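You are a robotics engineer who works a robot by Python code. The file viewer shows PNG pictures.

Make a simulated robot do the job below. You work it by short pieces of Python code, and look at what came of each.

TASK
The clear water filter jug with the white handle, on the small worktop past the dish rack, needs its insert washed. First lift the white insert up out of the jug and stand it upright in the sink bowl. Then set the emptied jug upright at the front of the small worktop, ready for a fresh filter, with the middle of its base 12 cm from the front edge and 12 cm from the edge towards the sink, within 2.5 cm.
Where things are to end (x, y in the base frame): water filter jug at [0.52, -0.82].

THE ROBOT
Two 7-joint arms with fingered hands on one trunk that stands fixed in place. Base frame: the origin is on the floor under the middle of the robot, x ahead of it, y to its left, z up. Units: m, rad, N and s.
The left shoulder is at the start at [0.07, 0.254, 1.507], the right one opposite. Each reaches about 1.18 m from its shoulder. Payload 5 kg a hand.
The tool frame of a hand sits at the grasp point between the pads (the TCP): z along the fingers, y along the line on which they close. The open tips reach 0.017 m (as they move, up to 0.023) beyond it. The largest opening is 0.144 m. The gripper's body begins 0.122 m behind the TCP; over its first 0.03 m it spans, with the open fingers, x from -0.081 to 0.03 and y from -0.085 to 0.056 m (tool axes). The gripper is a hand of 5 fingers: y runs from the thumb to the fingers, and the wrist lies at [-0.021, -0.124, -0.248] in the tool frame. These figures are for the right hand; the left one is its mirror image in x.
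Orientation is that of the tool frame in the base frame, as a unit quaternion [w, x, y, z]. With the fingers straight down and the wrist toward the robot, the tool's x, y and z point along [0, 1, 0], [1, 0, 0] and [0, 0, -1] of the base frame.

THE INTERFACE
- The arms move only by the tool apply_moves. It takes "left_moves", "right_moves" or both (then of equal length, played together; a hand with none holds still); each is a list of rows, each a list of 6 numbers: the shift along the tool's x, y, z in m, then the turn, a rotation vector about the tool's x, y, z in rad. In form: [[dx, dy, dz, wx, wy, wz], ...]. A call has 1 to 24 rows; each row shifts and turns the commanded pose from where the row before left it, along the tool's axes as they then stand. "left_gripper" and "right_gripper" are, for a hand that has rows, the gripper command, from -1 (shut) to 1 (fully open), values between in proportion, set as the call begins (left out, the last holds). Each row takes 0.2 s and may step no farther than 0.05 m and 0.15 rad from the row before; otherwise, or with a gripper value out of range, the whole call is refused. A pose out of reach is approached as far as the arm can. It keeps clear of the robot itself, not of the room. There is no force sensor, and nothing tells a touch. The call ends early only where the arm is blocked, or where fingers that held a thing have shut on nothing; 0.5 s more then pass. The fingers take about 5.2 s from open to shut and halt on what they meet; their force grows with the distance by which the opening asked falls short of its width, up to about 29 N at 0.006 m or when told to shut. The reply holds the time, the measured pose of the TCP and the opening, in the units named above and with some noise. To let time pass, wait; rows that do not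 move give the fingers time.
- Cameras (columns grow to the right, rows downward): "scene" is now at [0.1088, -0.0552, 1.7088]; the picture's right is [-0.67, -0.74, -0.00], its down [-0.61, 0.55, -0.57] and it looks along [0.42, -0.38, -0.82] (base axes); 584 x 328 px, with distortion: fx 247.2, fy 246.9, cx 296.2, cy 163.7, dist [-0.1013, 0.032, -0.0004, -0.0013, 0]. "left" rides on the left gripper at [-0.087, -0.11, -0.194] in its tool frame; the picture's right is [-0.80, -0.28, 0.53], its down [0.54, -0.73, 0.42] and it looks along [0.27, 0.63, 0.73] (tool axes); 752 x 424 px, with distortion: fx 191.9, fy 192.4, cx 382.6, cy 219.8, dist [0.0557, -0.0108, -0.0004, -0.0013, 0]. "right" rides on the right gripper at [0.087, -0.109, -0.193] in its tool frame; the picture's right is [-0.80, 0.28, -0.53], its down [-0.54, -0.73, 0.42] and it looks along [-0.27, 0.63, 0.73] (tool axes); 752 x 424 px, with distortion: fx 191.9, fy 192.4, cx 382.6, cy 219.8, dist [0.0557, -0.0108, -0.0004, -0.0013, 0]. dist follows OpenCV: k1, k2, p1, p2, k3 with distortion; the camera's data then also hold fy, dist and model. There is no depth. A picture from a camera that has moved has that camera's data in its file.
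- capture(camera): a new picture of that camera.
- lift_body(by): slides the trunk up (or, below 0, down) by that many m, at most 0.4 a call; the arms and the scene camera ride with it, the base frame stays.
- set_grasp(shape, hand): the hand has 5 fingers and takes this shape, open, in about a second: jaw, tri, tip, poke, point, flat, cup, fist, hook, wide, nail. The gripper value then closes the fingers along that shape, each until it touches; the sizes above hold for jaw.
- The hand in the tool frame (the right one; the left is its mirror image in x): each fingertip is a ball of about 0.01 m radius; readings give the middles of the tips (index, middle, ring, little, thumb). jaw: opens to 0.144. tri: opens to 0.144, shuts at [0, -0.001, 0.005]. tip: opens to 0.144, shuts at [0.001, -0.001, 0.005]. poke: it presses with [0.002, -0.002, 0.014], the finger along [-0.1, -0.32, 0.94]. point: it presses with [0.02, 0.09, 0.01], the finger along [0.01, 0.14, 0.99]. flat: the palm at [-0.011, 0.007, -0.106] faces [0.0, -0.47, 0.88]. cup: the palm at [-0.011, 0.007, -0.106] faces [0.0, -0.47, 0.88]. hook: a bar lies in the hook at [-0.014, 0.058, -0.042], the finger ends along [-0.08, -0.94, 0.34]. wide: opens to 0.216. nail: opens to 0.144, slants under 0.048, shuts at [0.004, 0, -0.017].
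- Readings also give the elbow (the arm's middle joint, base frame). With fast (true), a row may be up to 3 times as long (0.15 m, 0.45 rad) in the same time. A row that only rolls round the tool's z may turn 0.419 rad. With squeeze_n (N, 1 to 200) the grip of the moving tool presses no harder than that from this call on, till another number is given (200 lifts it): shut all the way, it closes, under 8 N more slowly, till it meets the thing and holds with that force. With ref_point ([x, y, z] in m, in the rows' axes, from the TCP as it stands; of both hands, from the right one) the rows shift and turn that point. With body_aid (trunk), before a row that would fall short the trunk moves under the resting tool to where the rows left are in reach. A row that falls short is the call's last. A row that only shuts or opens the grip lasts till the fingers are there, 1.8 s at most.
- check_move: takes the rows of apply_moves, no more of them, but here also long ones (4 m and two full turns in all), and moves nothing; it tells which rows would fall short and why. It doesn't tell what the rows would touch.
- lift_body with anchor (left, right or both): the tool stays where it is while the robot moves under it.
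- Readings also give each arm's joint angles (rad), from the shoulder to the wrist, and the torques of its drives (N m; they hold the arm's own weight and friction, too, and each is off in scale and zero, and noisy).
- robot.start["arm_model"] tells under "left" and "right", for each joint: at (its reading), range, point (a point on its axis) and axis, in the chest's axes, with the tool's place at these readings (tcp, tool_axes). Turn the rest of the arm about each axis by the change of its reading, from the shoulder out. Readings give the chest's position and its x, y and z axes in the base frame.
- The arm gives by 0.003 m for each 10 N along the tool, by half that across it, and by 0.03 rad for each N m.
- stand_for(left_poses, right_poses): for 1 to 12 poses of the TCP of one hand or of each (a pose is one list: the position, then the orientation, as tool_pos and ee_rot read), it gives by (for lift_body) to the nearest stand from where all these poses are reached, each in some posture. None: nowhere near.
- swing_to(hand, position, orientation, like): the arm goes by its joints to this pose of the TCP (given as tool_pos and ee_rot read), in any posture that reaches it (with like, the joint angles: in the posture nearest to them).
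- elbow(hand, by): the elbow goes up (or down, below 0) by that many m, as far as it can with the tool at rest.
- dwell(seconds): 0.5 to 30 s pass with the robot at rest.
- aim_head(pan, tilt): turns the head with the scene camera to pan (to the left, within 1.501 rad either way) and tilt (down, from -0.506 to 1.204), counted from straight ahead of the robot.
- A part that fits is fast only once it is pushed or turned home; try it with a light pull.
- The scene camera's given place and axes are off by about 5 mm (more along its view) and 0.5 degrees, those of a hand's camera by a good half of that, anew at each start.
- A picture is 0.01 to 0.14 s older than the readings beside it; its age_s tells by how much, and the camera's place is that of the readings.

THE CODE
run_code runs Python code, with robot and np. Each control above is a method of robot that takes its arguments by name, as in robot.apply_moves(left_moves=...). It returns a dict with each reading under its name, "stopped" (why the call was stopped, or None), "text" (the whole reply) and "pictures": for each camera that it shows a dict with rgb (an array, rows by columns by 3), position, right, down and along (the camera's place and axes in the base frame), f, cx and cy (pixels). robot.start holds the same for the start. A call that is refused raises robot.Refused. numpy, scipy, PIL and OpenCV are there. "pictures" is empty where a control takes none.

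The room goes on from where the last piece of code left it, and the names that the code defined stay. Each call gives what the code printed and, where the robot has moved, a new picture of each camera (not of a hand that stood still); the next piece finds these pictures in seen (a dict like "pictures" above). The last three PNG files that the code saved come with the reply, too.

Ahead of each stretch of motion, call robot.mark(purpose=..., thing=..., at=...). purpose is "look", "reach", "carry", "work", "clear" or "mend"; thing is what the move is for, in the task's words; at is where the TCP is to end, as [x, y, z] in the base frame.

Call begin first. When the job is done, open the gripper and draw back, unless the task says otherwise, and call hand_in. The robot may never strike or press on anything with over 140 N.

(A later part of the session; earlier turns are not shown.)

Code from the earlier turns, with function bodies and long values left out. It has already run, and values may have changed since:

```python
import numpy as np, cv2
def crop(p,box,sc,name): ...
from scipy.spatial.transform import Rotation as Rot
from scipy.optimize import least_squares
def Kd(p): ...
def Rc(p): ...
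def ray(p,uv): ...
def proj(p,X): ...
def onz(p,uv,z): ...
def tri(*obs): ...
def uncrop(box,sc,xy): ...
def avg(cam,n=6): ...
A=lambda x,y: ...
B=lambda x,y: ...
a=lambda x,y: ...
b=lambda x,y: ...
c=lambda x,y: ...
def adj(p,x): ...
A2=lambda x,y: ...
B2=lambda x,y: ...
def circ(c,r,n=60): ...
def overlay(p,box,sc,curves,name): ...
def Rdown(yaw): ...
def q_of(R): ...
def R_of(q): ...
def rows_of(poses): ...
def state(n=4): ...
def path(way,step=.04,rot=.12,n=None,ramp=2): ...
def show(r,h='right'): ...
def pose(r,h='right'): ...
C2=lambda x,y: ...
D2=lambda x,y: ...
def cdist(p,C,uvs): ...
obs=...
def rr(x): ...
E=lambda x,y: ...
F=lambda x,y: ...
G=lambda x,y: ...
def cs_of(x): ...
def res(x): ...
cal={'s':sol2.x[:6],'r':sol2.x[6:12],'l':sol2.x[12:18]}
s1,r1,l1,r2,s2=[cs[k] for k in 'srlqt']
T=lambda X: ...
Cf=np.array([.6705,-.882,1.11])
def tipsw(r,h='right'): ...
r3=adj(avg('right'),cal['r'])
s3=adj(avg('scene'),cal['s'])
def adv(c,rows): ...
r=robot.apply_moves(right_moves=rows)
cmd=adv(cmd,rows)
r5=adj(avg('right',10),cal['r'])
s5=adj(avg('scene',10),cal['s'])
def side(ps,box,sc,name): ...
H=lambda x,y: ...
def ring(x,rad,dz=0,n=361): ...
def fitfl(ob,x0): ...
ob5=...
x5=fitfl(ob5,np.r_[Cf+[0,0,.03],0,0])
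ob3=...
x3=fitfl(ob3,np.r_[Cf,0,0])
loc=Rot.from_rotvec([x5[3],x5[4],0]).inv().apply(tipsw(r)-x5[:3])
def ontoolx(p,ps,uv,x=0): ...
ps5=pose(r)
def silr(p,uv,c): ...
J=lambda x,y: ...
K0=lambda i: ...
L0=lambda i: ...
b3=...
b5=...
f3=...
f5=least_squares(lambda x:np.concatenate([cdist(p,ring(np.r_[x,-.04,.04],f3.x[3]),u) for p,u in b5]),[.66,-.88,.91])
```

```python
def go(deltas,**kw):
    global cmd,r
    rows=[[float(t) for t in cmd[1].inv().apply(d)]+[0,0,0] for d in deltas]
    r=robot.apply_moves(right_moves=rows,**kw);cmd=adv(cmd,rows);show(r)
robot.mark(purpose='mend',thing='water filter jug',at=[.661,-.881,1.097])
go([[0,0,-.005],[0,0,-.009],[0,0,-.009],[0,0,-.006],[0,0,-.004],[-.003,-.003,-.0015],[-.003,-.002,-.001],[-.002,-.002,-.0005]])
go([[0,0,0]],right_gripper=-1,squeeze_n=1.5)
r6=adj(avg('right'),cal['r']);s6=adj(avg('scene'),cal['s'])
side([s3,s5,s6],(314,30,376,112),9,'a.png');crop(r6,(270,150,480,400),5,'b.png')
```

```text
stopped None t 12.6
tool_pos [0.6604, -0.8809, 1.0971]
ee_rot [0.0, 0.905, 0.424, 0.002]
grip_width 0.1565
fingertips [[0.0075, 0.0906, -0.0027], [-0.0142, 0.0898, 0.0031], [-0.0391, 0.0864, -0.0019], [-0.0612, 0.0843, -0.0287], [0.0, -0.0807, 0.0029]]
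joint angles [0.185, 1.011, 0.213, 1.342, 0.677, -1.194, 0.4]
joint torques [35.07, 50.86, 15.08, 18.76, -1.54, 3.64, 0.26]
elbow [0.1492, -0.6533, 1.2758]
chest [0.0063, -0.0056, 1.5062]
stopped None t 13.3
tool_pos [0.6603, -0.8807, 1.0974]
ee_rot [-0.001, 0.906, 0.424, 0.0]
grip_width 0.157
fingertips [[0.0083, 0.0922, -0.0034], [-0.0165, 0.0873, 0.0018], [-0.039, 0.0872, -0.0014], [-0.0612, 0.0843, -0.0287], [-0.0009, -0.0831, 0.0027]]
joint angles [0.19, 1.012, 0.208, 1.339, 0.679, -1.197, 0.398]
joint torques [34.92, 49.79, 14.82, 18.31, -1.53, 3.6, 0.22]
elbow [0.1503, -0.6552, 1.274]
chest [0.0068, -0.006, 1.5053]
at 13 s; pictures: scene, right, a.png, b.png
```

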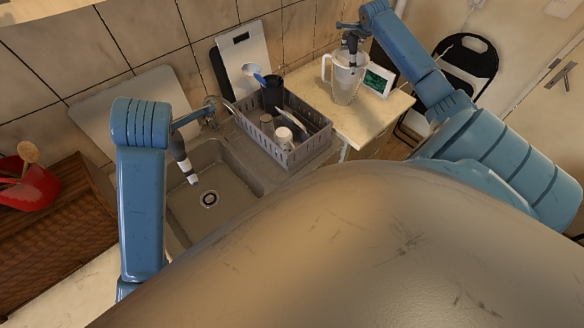

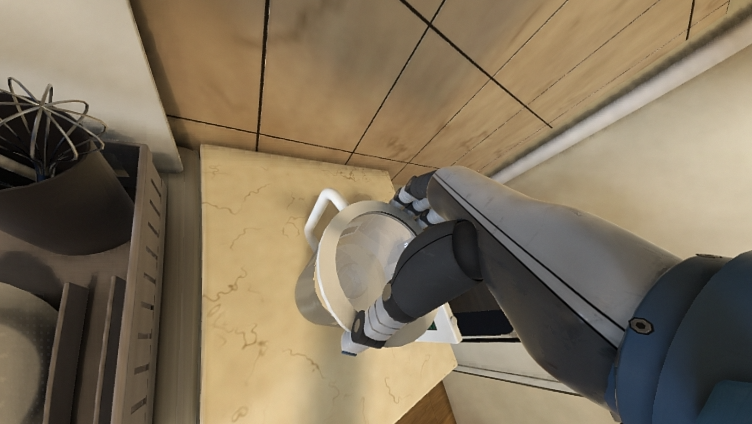

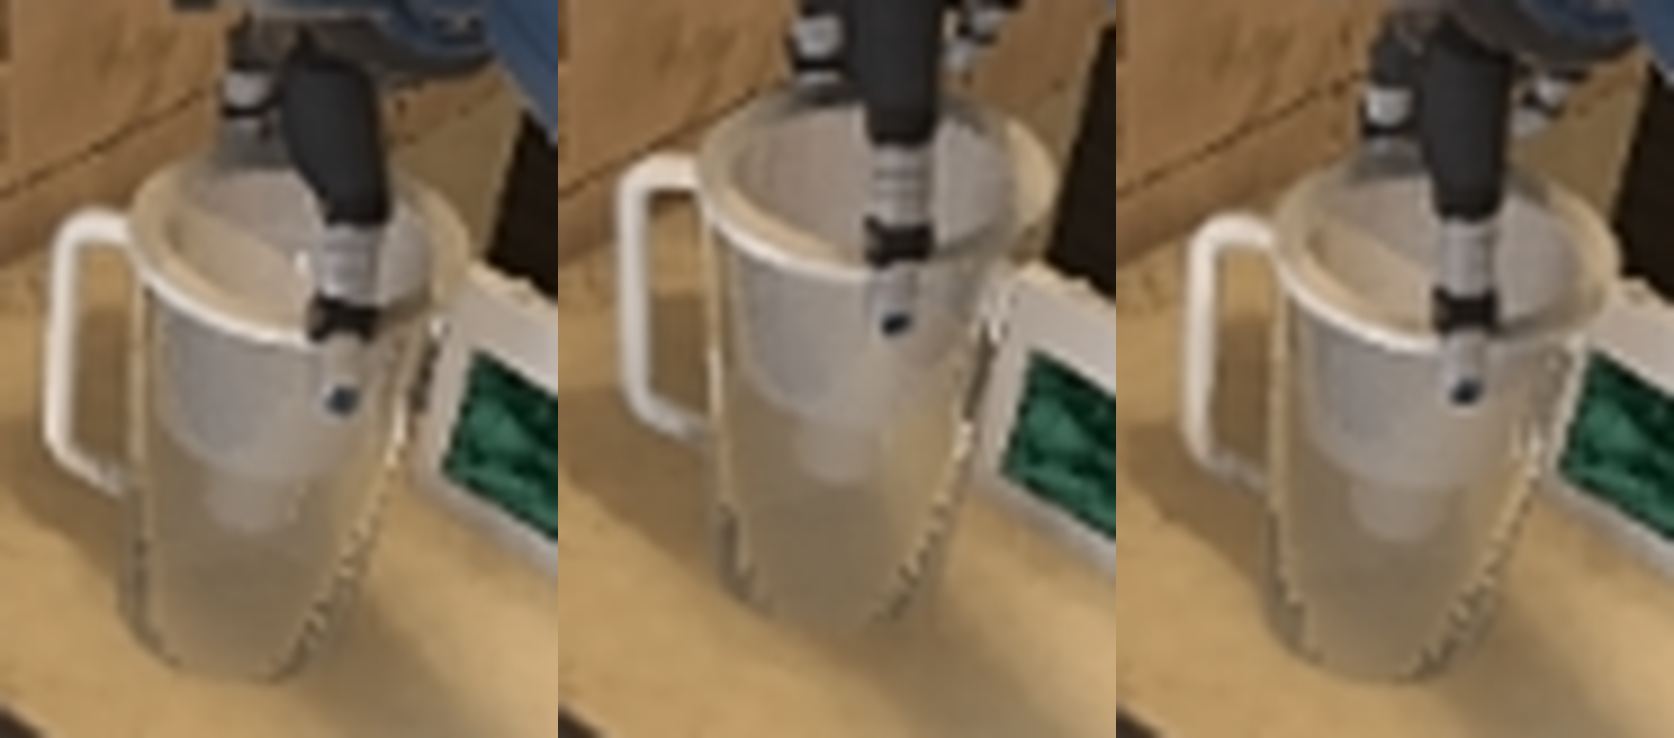

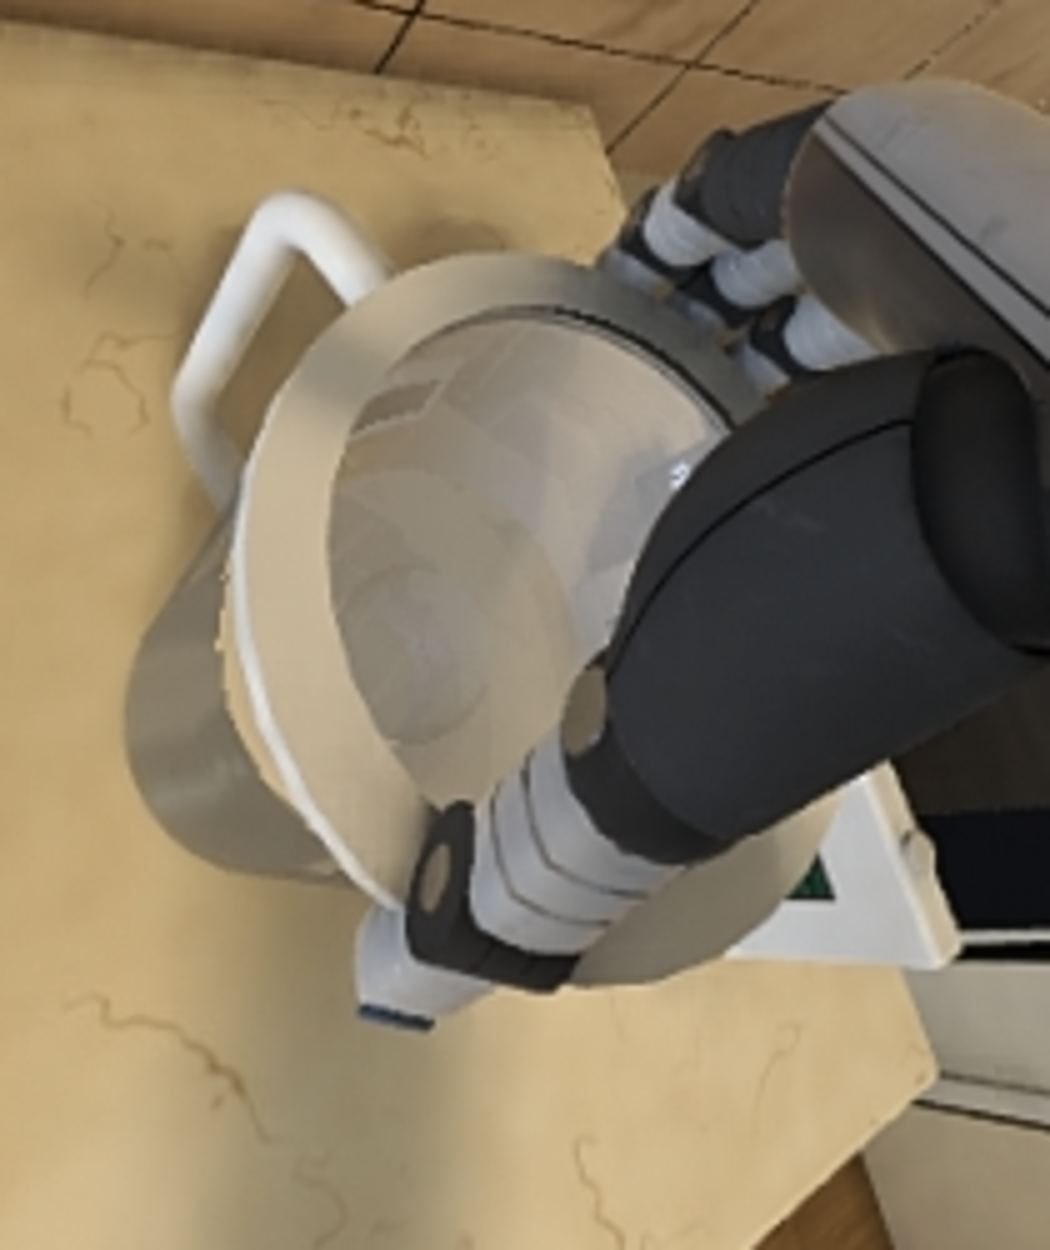

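```python
robot.mark(purpose='carry',thing='white insert',at=[.63,-.13,.85])
go([[0,0,d] for d in (.002,.003,.003,.003,.003,.003,.003)])
r7=adj(avg('right'),cal['r']);s7=adj(avg('scene'),cal['s'])
side([s6,s7],(314,30,376,112),10,'a.png');crop(r7,(270,150,480,400),5,'b.png')
```

```text
stopped None t 15.2
tool_pos [0.6611, -0.8834, 1.1171]
ee_rot [-0.001, 0.906, 0.424, 0.0]
grip_width 0.1558
fingertips [[0.0095, 0.0925, -0.0031], [-0.0163, 0.0883, 0.0035], [-0.039, 0.0872, -0.0014], [-0.0612, 0.083, -0.0284], [0.0005, -0.0819, 0.0034]]
joint angles [0.202, 1.026, 0.213, 1.347, 0.688, -1.222, 0.396]
joint torques [32.44, 50.49, 14.68, 17.08, -1.32, 2.73, 0.2]
elbow [0.1493, -0.6553, 1.278]
chest [0.0069, -0.0059, 1.5053]
at 18 s; pictures: scene, right, a.png, b.png
```

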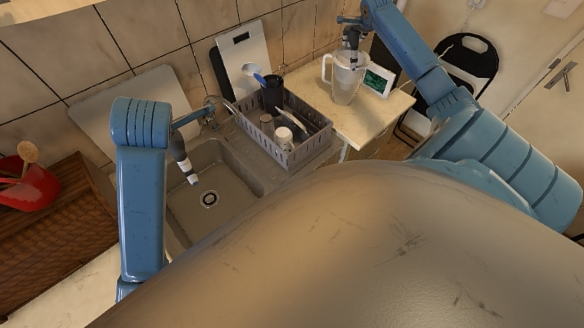

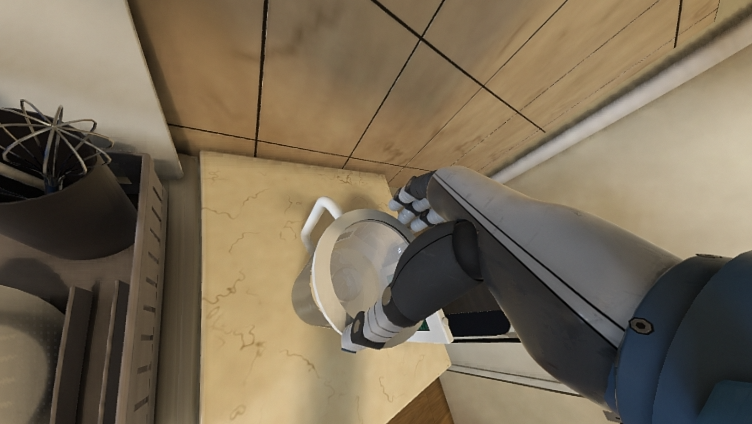

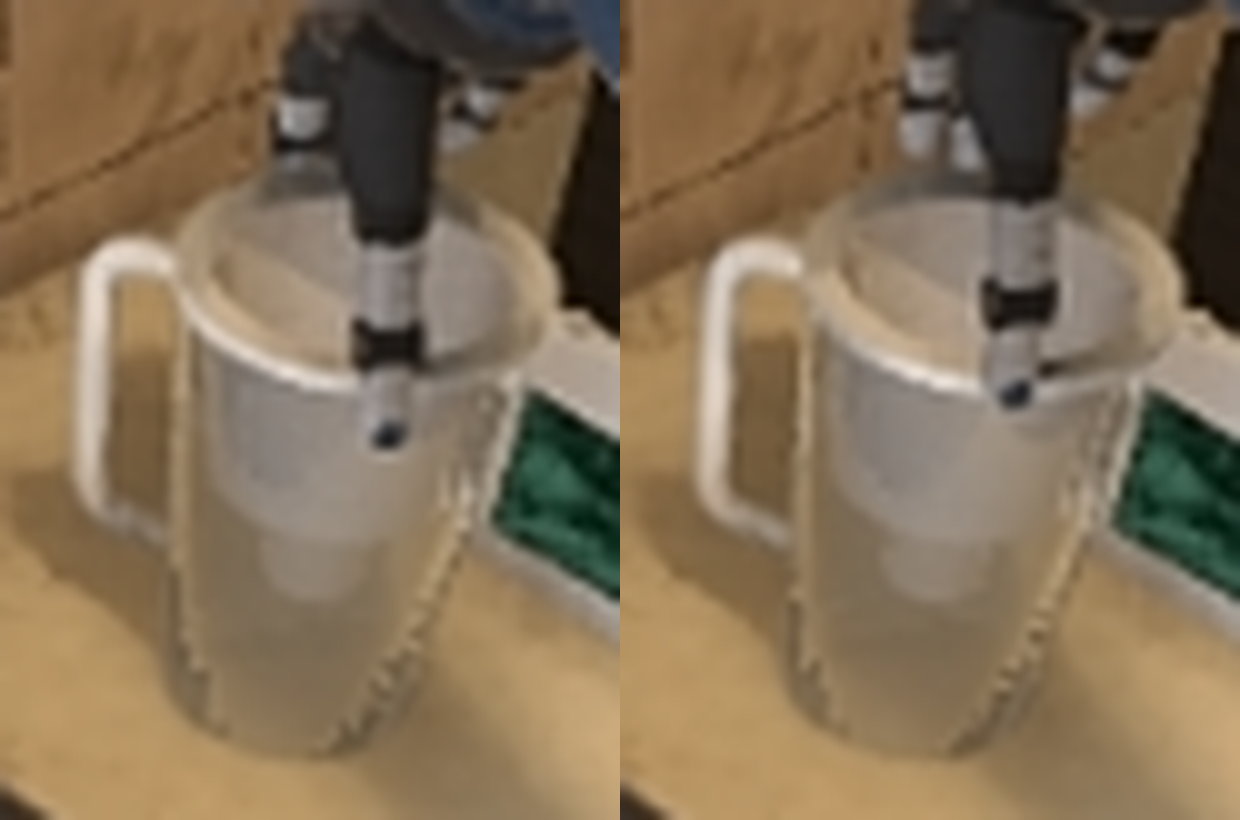

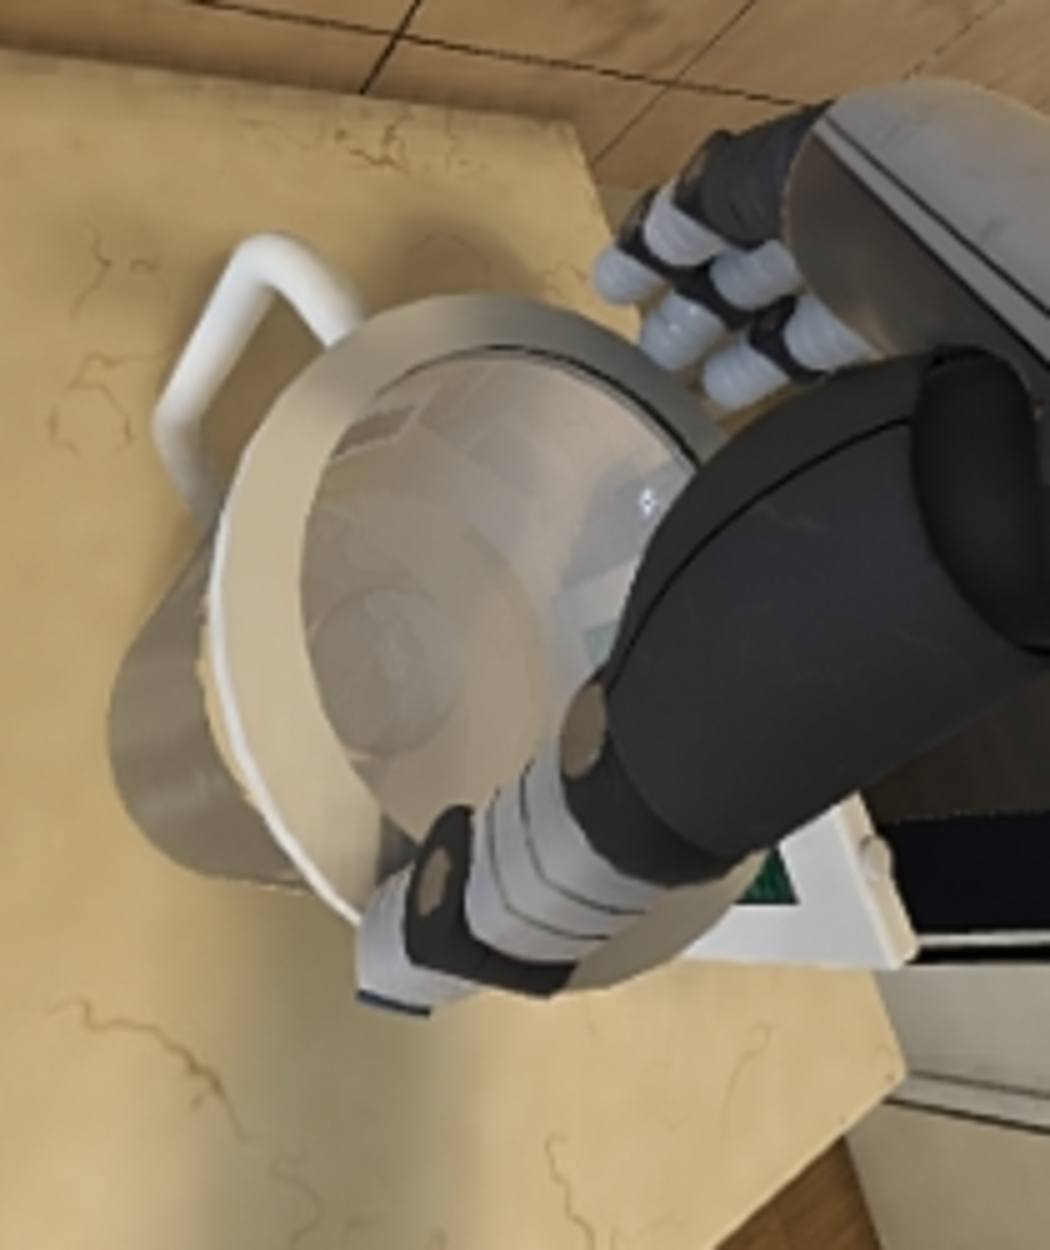

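```python
ob7=[(r7,'in',[H(*q) for q in [(301,590),(310,500),(340,430),(390,380),(450,353),(510,345),(570,360),(630,398),(690,460),(312,680),(348,765),(390,820)]]),
(r7,'ot',[H(*q) for q in [(262,420),(320,352),(390,308),(470,293),(550,302),(620,333),(690,388),(220,600),(232,700),(265,795),(320,880),(600,985),(670,957),(725,908),(755,865)]]),
(s7,'ot',[uncrop((314,30),10,(q[0]-620,q[1])) for q in [(803,255),(830,205),(880,178),(1120,205),(1165,245),(1183,295),(850,335),(930,374)]])]
x7=fitfl(ob7,np.r_[Cf,0,0])
loc=tipsw(r)-x7[:3];print(np.c_[np.hypot(loc[:,0],loc[:,1]),loc[:,2],np.degrees(np.arctan2(loc[:,1],loc[:,0]))])
overlay(r7,(365,170,445,250),12,[ring(x7,.0664,0,120),ring(x7,.0825,0,120),tipsw(r)],'a.png')
overlay(r7,(320,290,400,370),12,[ring(x7,.0664,0,120),ring(x7,.0825,0,120),tipsw(r)],'b.png')
im=r7['rgb'][195:355,285:425].astype(float);im=np.clip((im-90)*2.4,0,255).astype(np.uint8);crop(im,(0,0,140,160),7,'c.png')
```

```text
fit [ 0.6548 -0.8867  1.1094  0.0151 -0.0107] 0.42306798189507805
[[  0.0966   0.0106 -30.279 ]
 [  0.0915   0.004  -45.9593]
 [  0.0956   0.0089 -59.691 ]
 [  0.1017   0.0359 -72.3631]
 [  0.0795   0.0044 135.0742]]
at 18 s; pictures: a.png, b.png, c.png
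```

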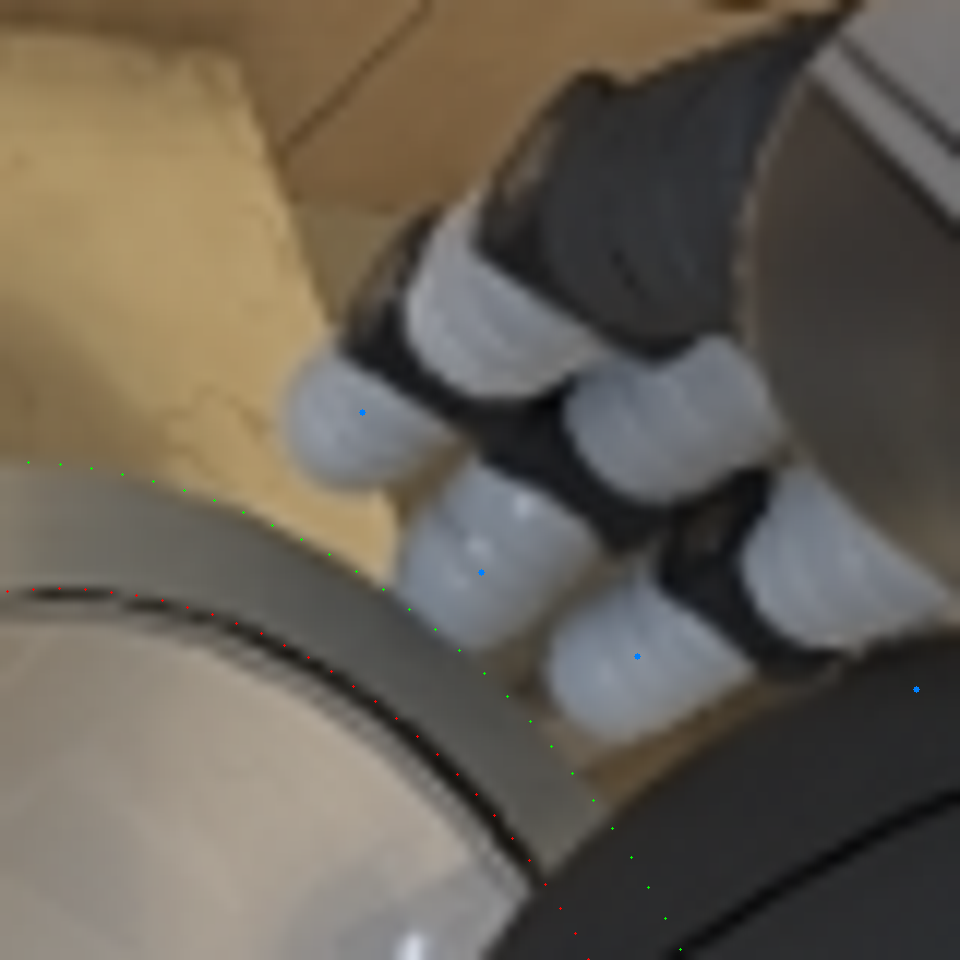

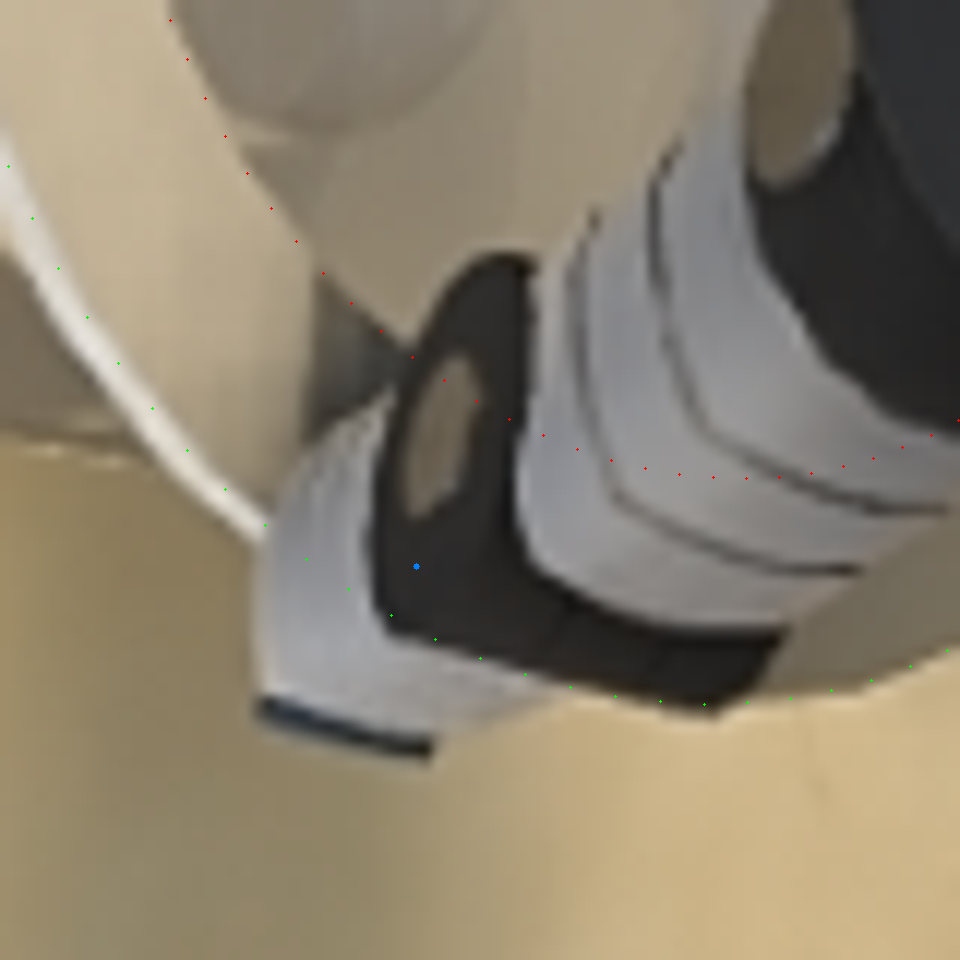

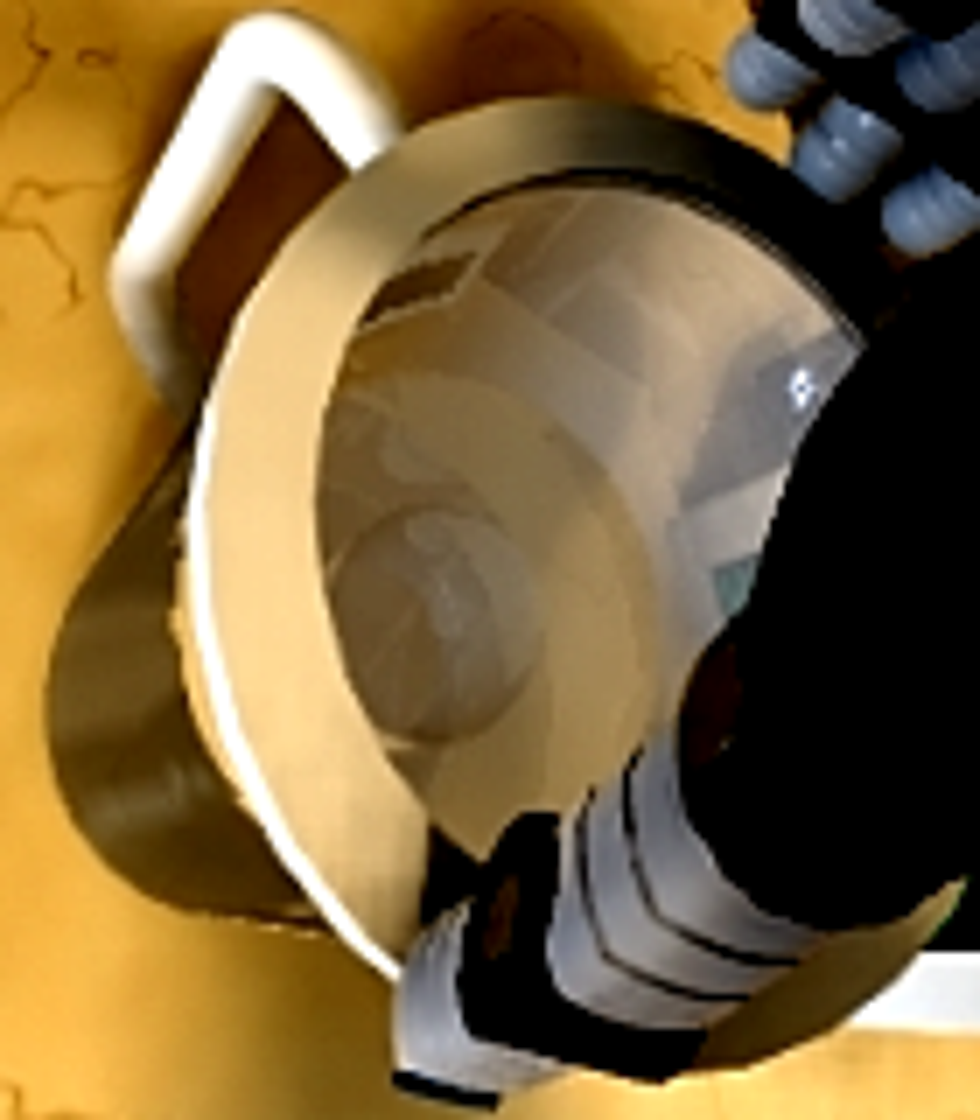

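```python
def move(way,pre=0,post=0,step=.04,rot=.12,ramp=2,n=None,**kw):
    global cmd,r
    rows=[[0.]*6]*pre+rows_of(path([cmd]+way,step=step,rot=rot,ramp=ramp,n=n))+[[0.]*6]*post
    r=robot.apply_moves(right_moves=rows,**kw);cmd=adv(cmd,rows);print(len(rows),'rows; cmd',cmd[0]);show(r)
def rel(c):
    loc=tipsw(r)-c[:3];print(np.c_[np.hypot(loc[:,0],loc[:,1]),loc[:,2],np.degrees(np.arctan2(loc[:,1],loc[:,0]))])
print(cmd[0],r['right_tool_pos'])
off=np.array([-.0003,.0023,.0028])   # measured minus commanded
Rg=Rdown(-23);Pg=np.array([.6562,-.8878,0])+Rg.apply([.004,-.004,0]);Pg[2]=1.094
robot.mark(purpose='mend',thing='white insert',at=Pg.tolist())
go([[0,0,0]],right_gripper=.8,squeeze_n=8)
move([(Pg-off,Rg)],step=.012,rot=.08)
rel(x7)
r8=adj(avg('right'),cal['r']);s8=adj(avg('scene'),cal['s'])
overlay(r8,(270,150,480,400),5,[ring(x7,.0664,0,60),ring(x7,.0825,0,60),tipsw(r)],'a.png')
```

```text
[ 0.6611 -0.884   1.1141] [0.6611, -0.8834, 1.1171]
stopped None t 18.7
tool_pos [0.6594, -0.8818, 1.1175]
ee_rot [-0.001, 0.906, 0.424, 0.0]
grip_width 0.1951
fingertips [[0.0092, 0.1069, -0.0143], [-0.0161, 0.1079, -0.013], [-0.0386, 0.1084, -0.0163], [-0.0622, 0.1011, -0.0431], [-0.0006, -0.1105, -0.0132]]
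joint angles [0.201, 1.028, 0.215, 1.351, 0.688, -1.222, 0.398]
joint torques [33.56, 48.69, 13.86, 15.76, -1.6, 3.02, 0.17]
elbow [0.1505, -0.6553, 1.2815]
chest [0.0067, -0.0057, 1.5053]
6 rows; cmd [ 0.6544 -0.8849  1.0912]
stopped None t 20.5
tool_pos [0.6534, -0.883, 1.0946]
ee_rot [-0.001, 0.833, 0.553, 0.001]
grip_width 0.1951
fingertips [[0.0092, 0.1069, -0.0143], [-0.0161, 0.1079, -0.013], [-0.0397, 0.1081, -0.0178], [-0.0614, 0.1025, -0.0457], [0.0006, -0.1105, -0.014]]
joint angles [0.161, 1.038, 0.244, 1.271, 0.925, -1.119, 0.012]
joint torques [32.32, 50.0, 14.54, 16.61, -0.37, 3.47, 0.11]
elbow [0.1405, -0.6607, 1.2841]
chest [0.0065, -0.0057, 1.5053]
[[  0.1049  -0.0005 -16.2678]
 [  0.106   -0.0019 -30.0458]
 [  0.1116   0.0028 -42.1457]
 [  0.1158   0.0307 -53.3031]
 [  0.1133  -0.0007 155.4349]]
at 20 s; pictures: scene, right, a.png
```

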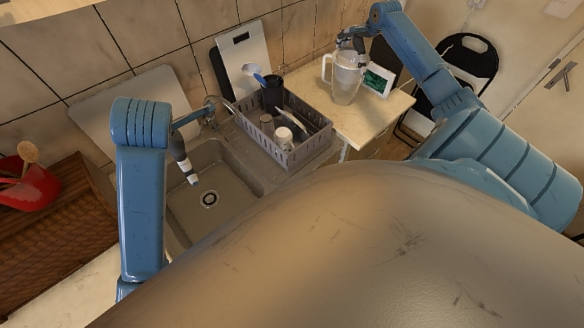

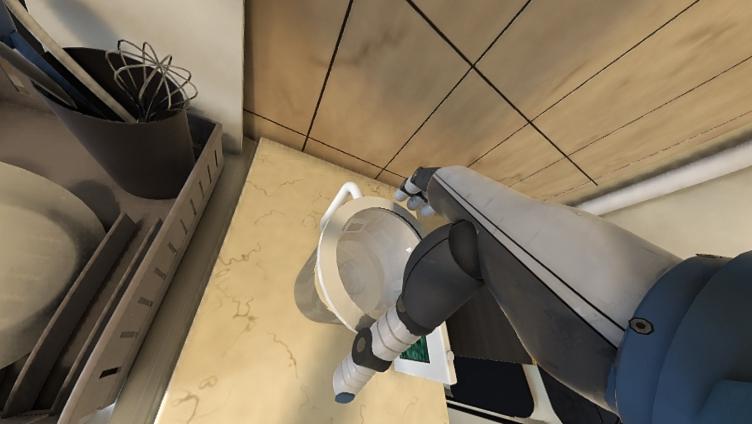

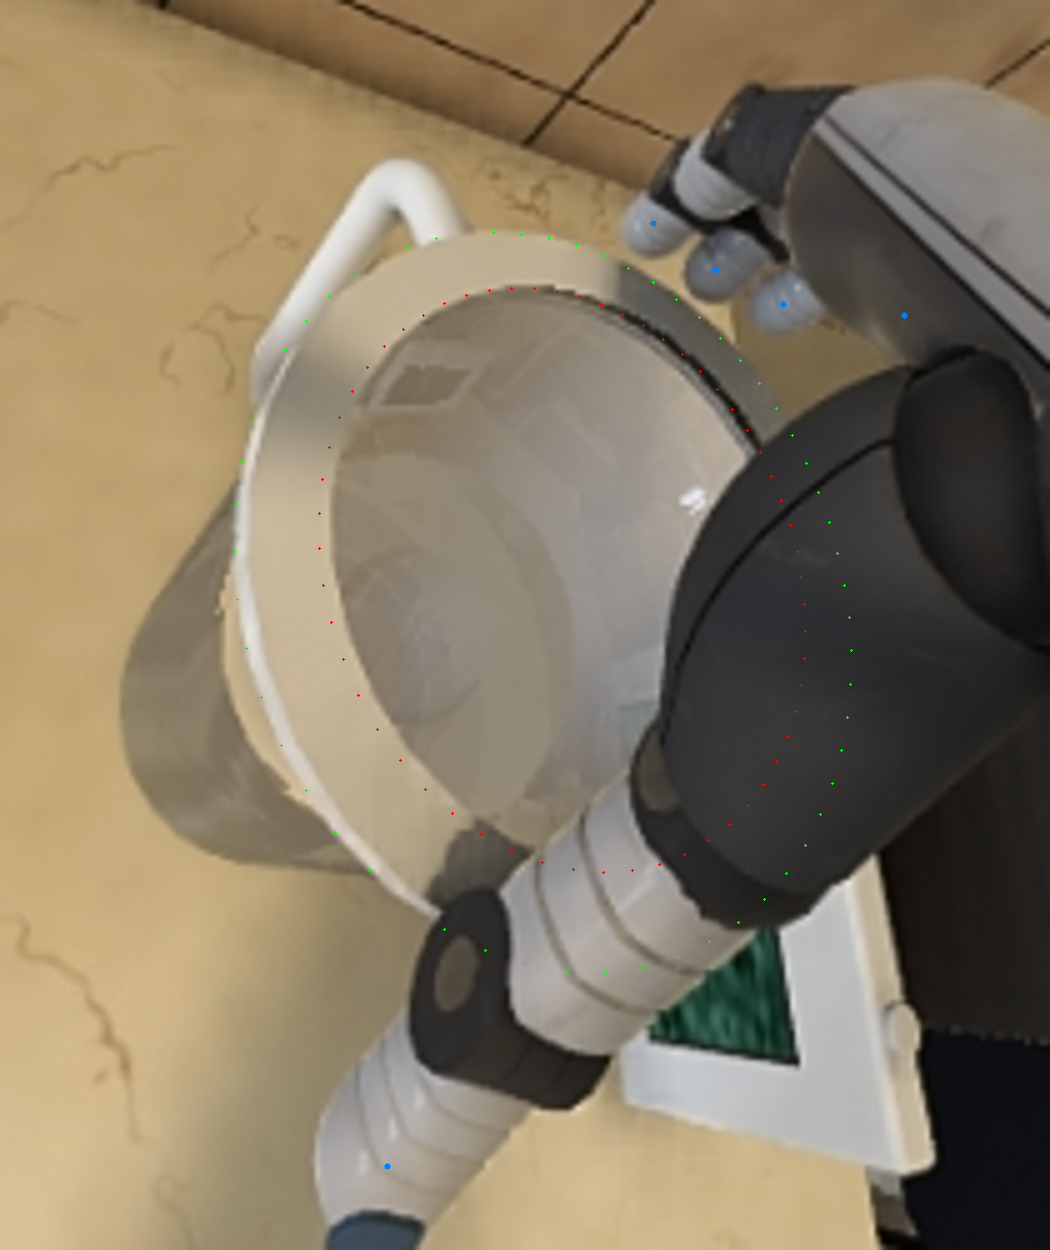

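```python
robot.mark(purpose='reach',thing='white insert',at=Pg.tolist())
go([[0,-.001,0]]+[[0,0,0]]*6,right_gripper=-1,squeeze_n=8)
r9=adj(avg('right'),cal['r']);r9=adj(avg('right'),cal['r']);s9=adj(avg('scene'),cal['s'])
x8=np.r_[.6555,-.8885,1.11,0,0]
rel(x8)
overlay(r9,(270,150,480,400),5,[ring(x8,.0664,0,60),ring(x8,.0825,0,60),tipsw(r)],'a.png');side([s8,s9],(314,30,376,112),10,'b.png')
```

```text
stopped None t 23.7
tool_pos [0.6539, -0.8826, 1.0951]
ee_rot [-0.001, 0.834, 0.552, 0.002]
grip_width 0.1604
fingertips [[0.0094, 0.0954, -0.0029], [-0.0161, 0.0899, 0.0023], [-0.039, 0.0864, -0.0023], [-0.06, 0.0791, -0.0259], [-0.0007, -0.0889, -0.0009]]
joint angles [0.162, 1.038, 0.244, 1.269, 0.925, -1.119, 0.012]
joint torques [28.14, 47.99, 13.38, 15.69, -0.31, 2.36, 0.13]
elbow [0.1413, -0.6613, 1.2826]
chest [0.0066, -0.0056, 1.5053]
[[  0.0927  -0.0119 -14.1956]
 [  0.0869  -0.0172 -30.4657]
 [  0.0894  -0.0127 -45.4903]
 [  0.0934   0.0108 -59.2961]
 [  0.0928  -0.0141 154.4646]]
at 24 s; pictures: scene, right, a.png, b.png
```

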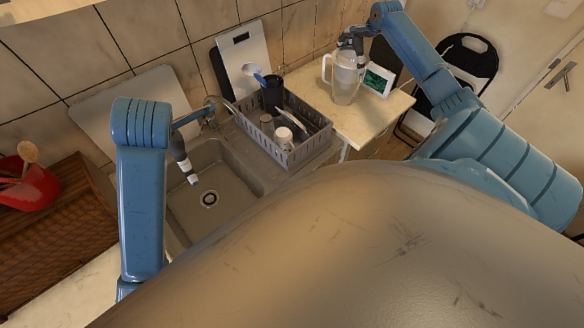

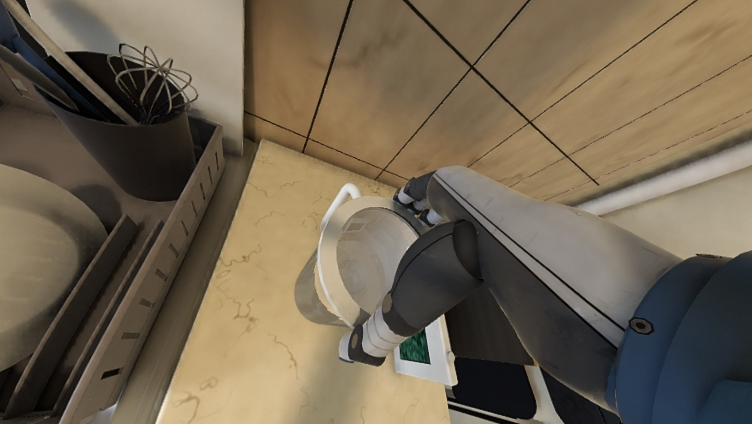

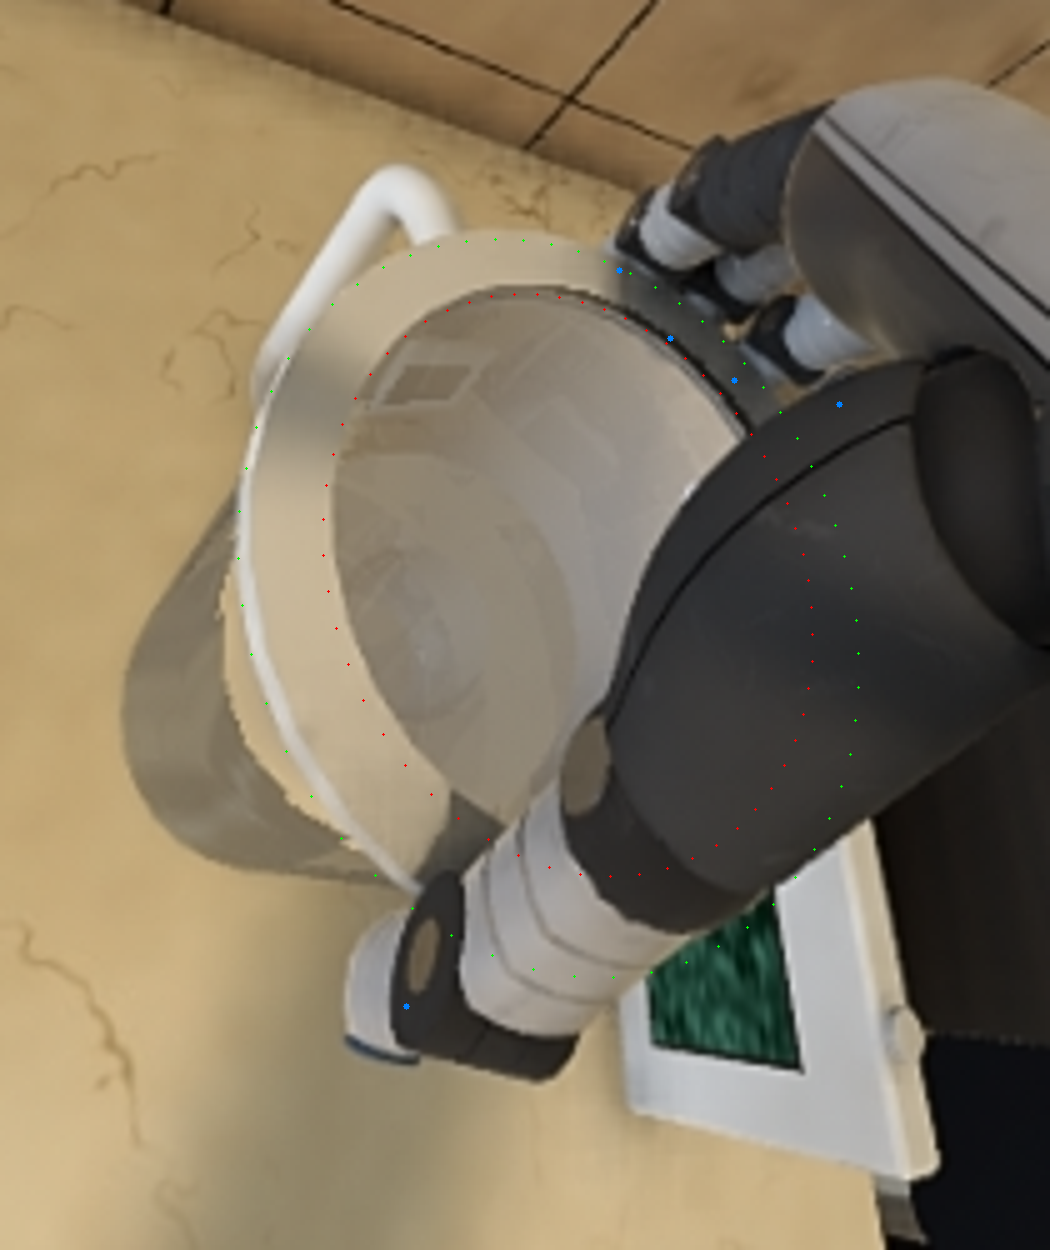

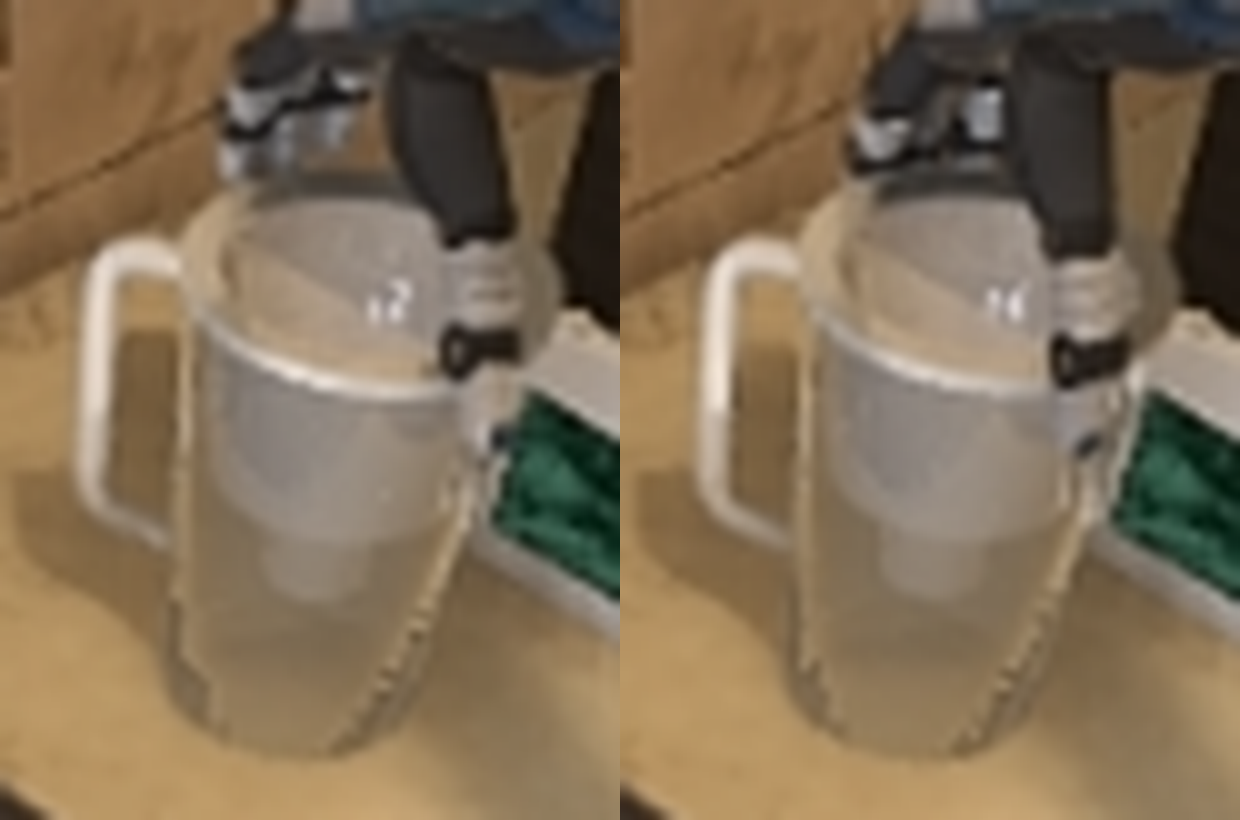

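```python
robot.mark(purpose='carry',thing='white insert',at=[.63,-.13,.85])
go([[0,0,d] for d in (.002,.003,.004,.004,.005,.004,.003)])
r10=adj(avg('right'),cal['r']);r10=adj(avg('right'),cal['r']);s10=adj(avg('scene'),cal['s'])
x10=np.r_[.6585,-.889,1.135,0,0]
rel(x10)
overlay(r10,(270,150,480,400),5,[ring(x10,.0664,0,60),ring(x10,.0825,0,60),tipsw(r)],'a.png');side([s9,s10],(314,30,376,112),10,'b.png')
```

```text
stopped None t 25.6
tool_pos [0.6545, -0.8837, 1.1187]
ee_rot [-0.002, 0.834, 0.552, 0.002]
grip_width 0.1627
fingertips [[0.0084, 0.0941, -0.003], [-0.0149, 0.0893, 0.0012], [-0.039, 0.0864, -0.0023], [-0.06, 0.0791, -0.0259], [-0.0001, -0.0895, -0.002]]
joint angles [0.171, 1.061, 0.251, 1.288, 0.935, -1.154, 0.024]
joint torques [33.58, 51.71, 15.41, 16.65, -0.17, 3.51, 0.12]
elbow [0.1419, -0.6653, 1.2924]
chest [0.0069, -0.0061, 1.5053]
[[  0.0891  -0.0134 -15.4581]
 [  0.0843  -0.0177 -30.8906]
 [  0.0882  -0.0143 -46.8759]
 [  0.0928   0.0092 -60.7575]
 [  0.0953  -0.0142 155.0721]]
at 26 s; pictures: scene, right, a.png, b.png
```

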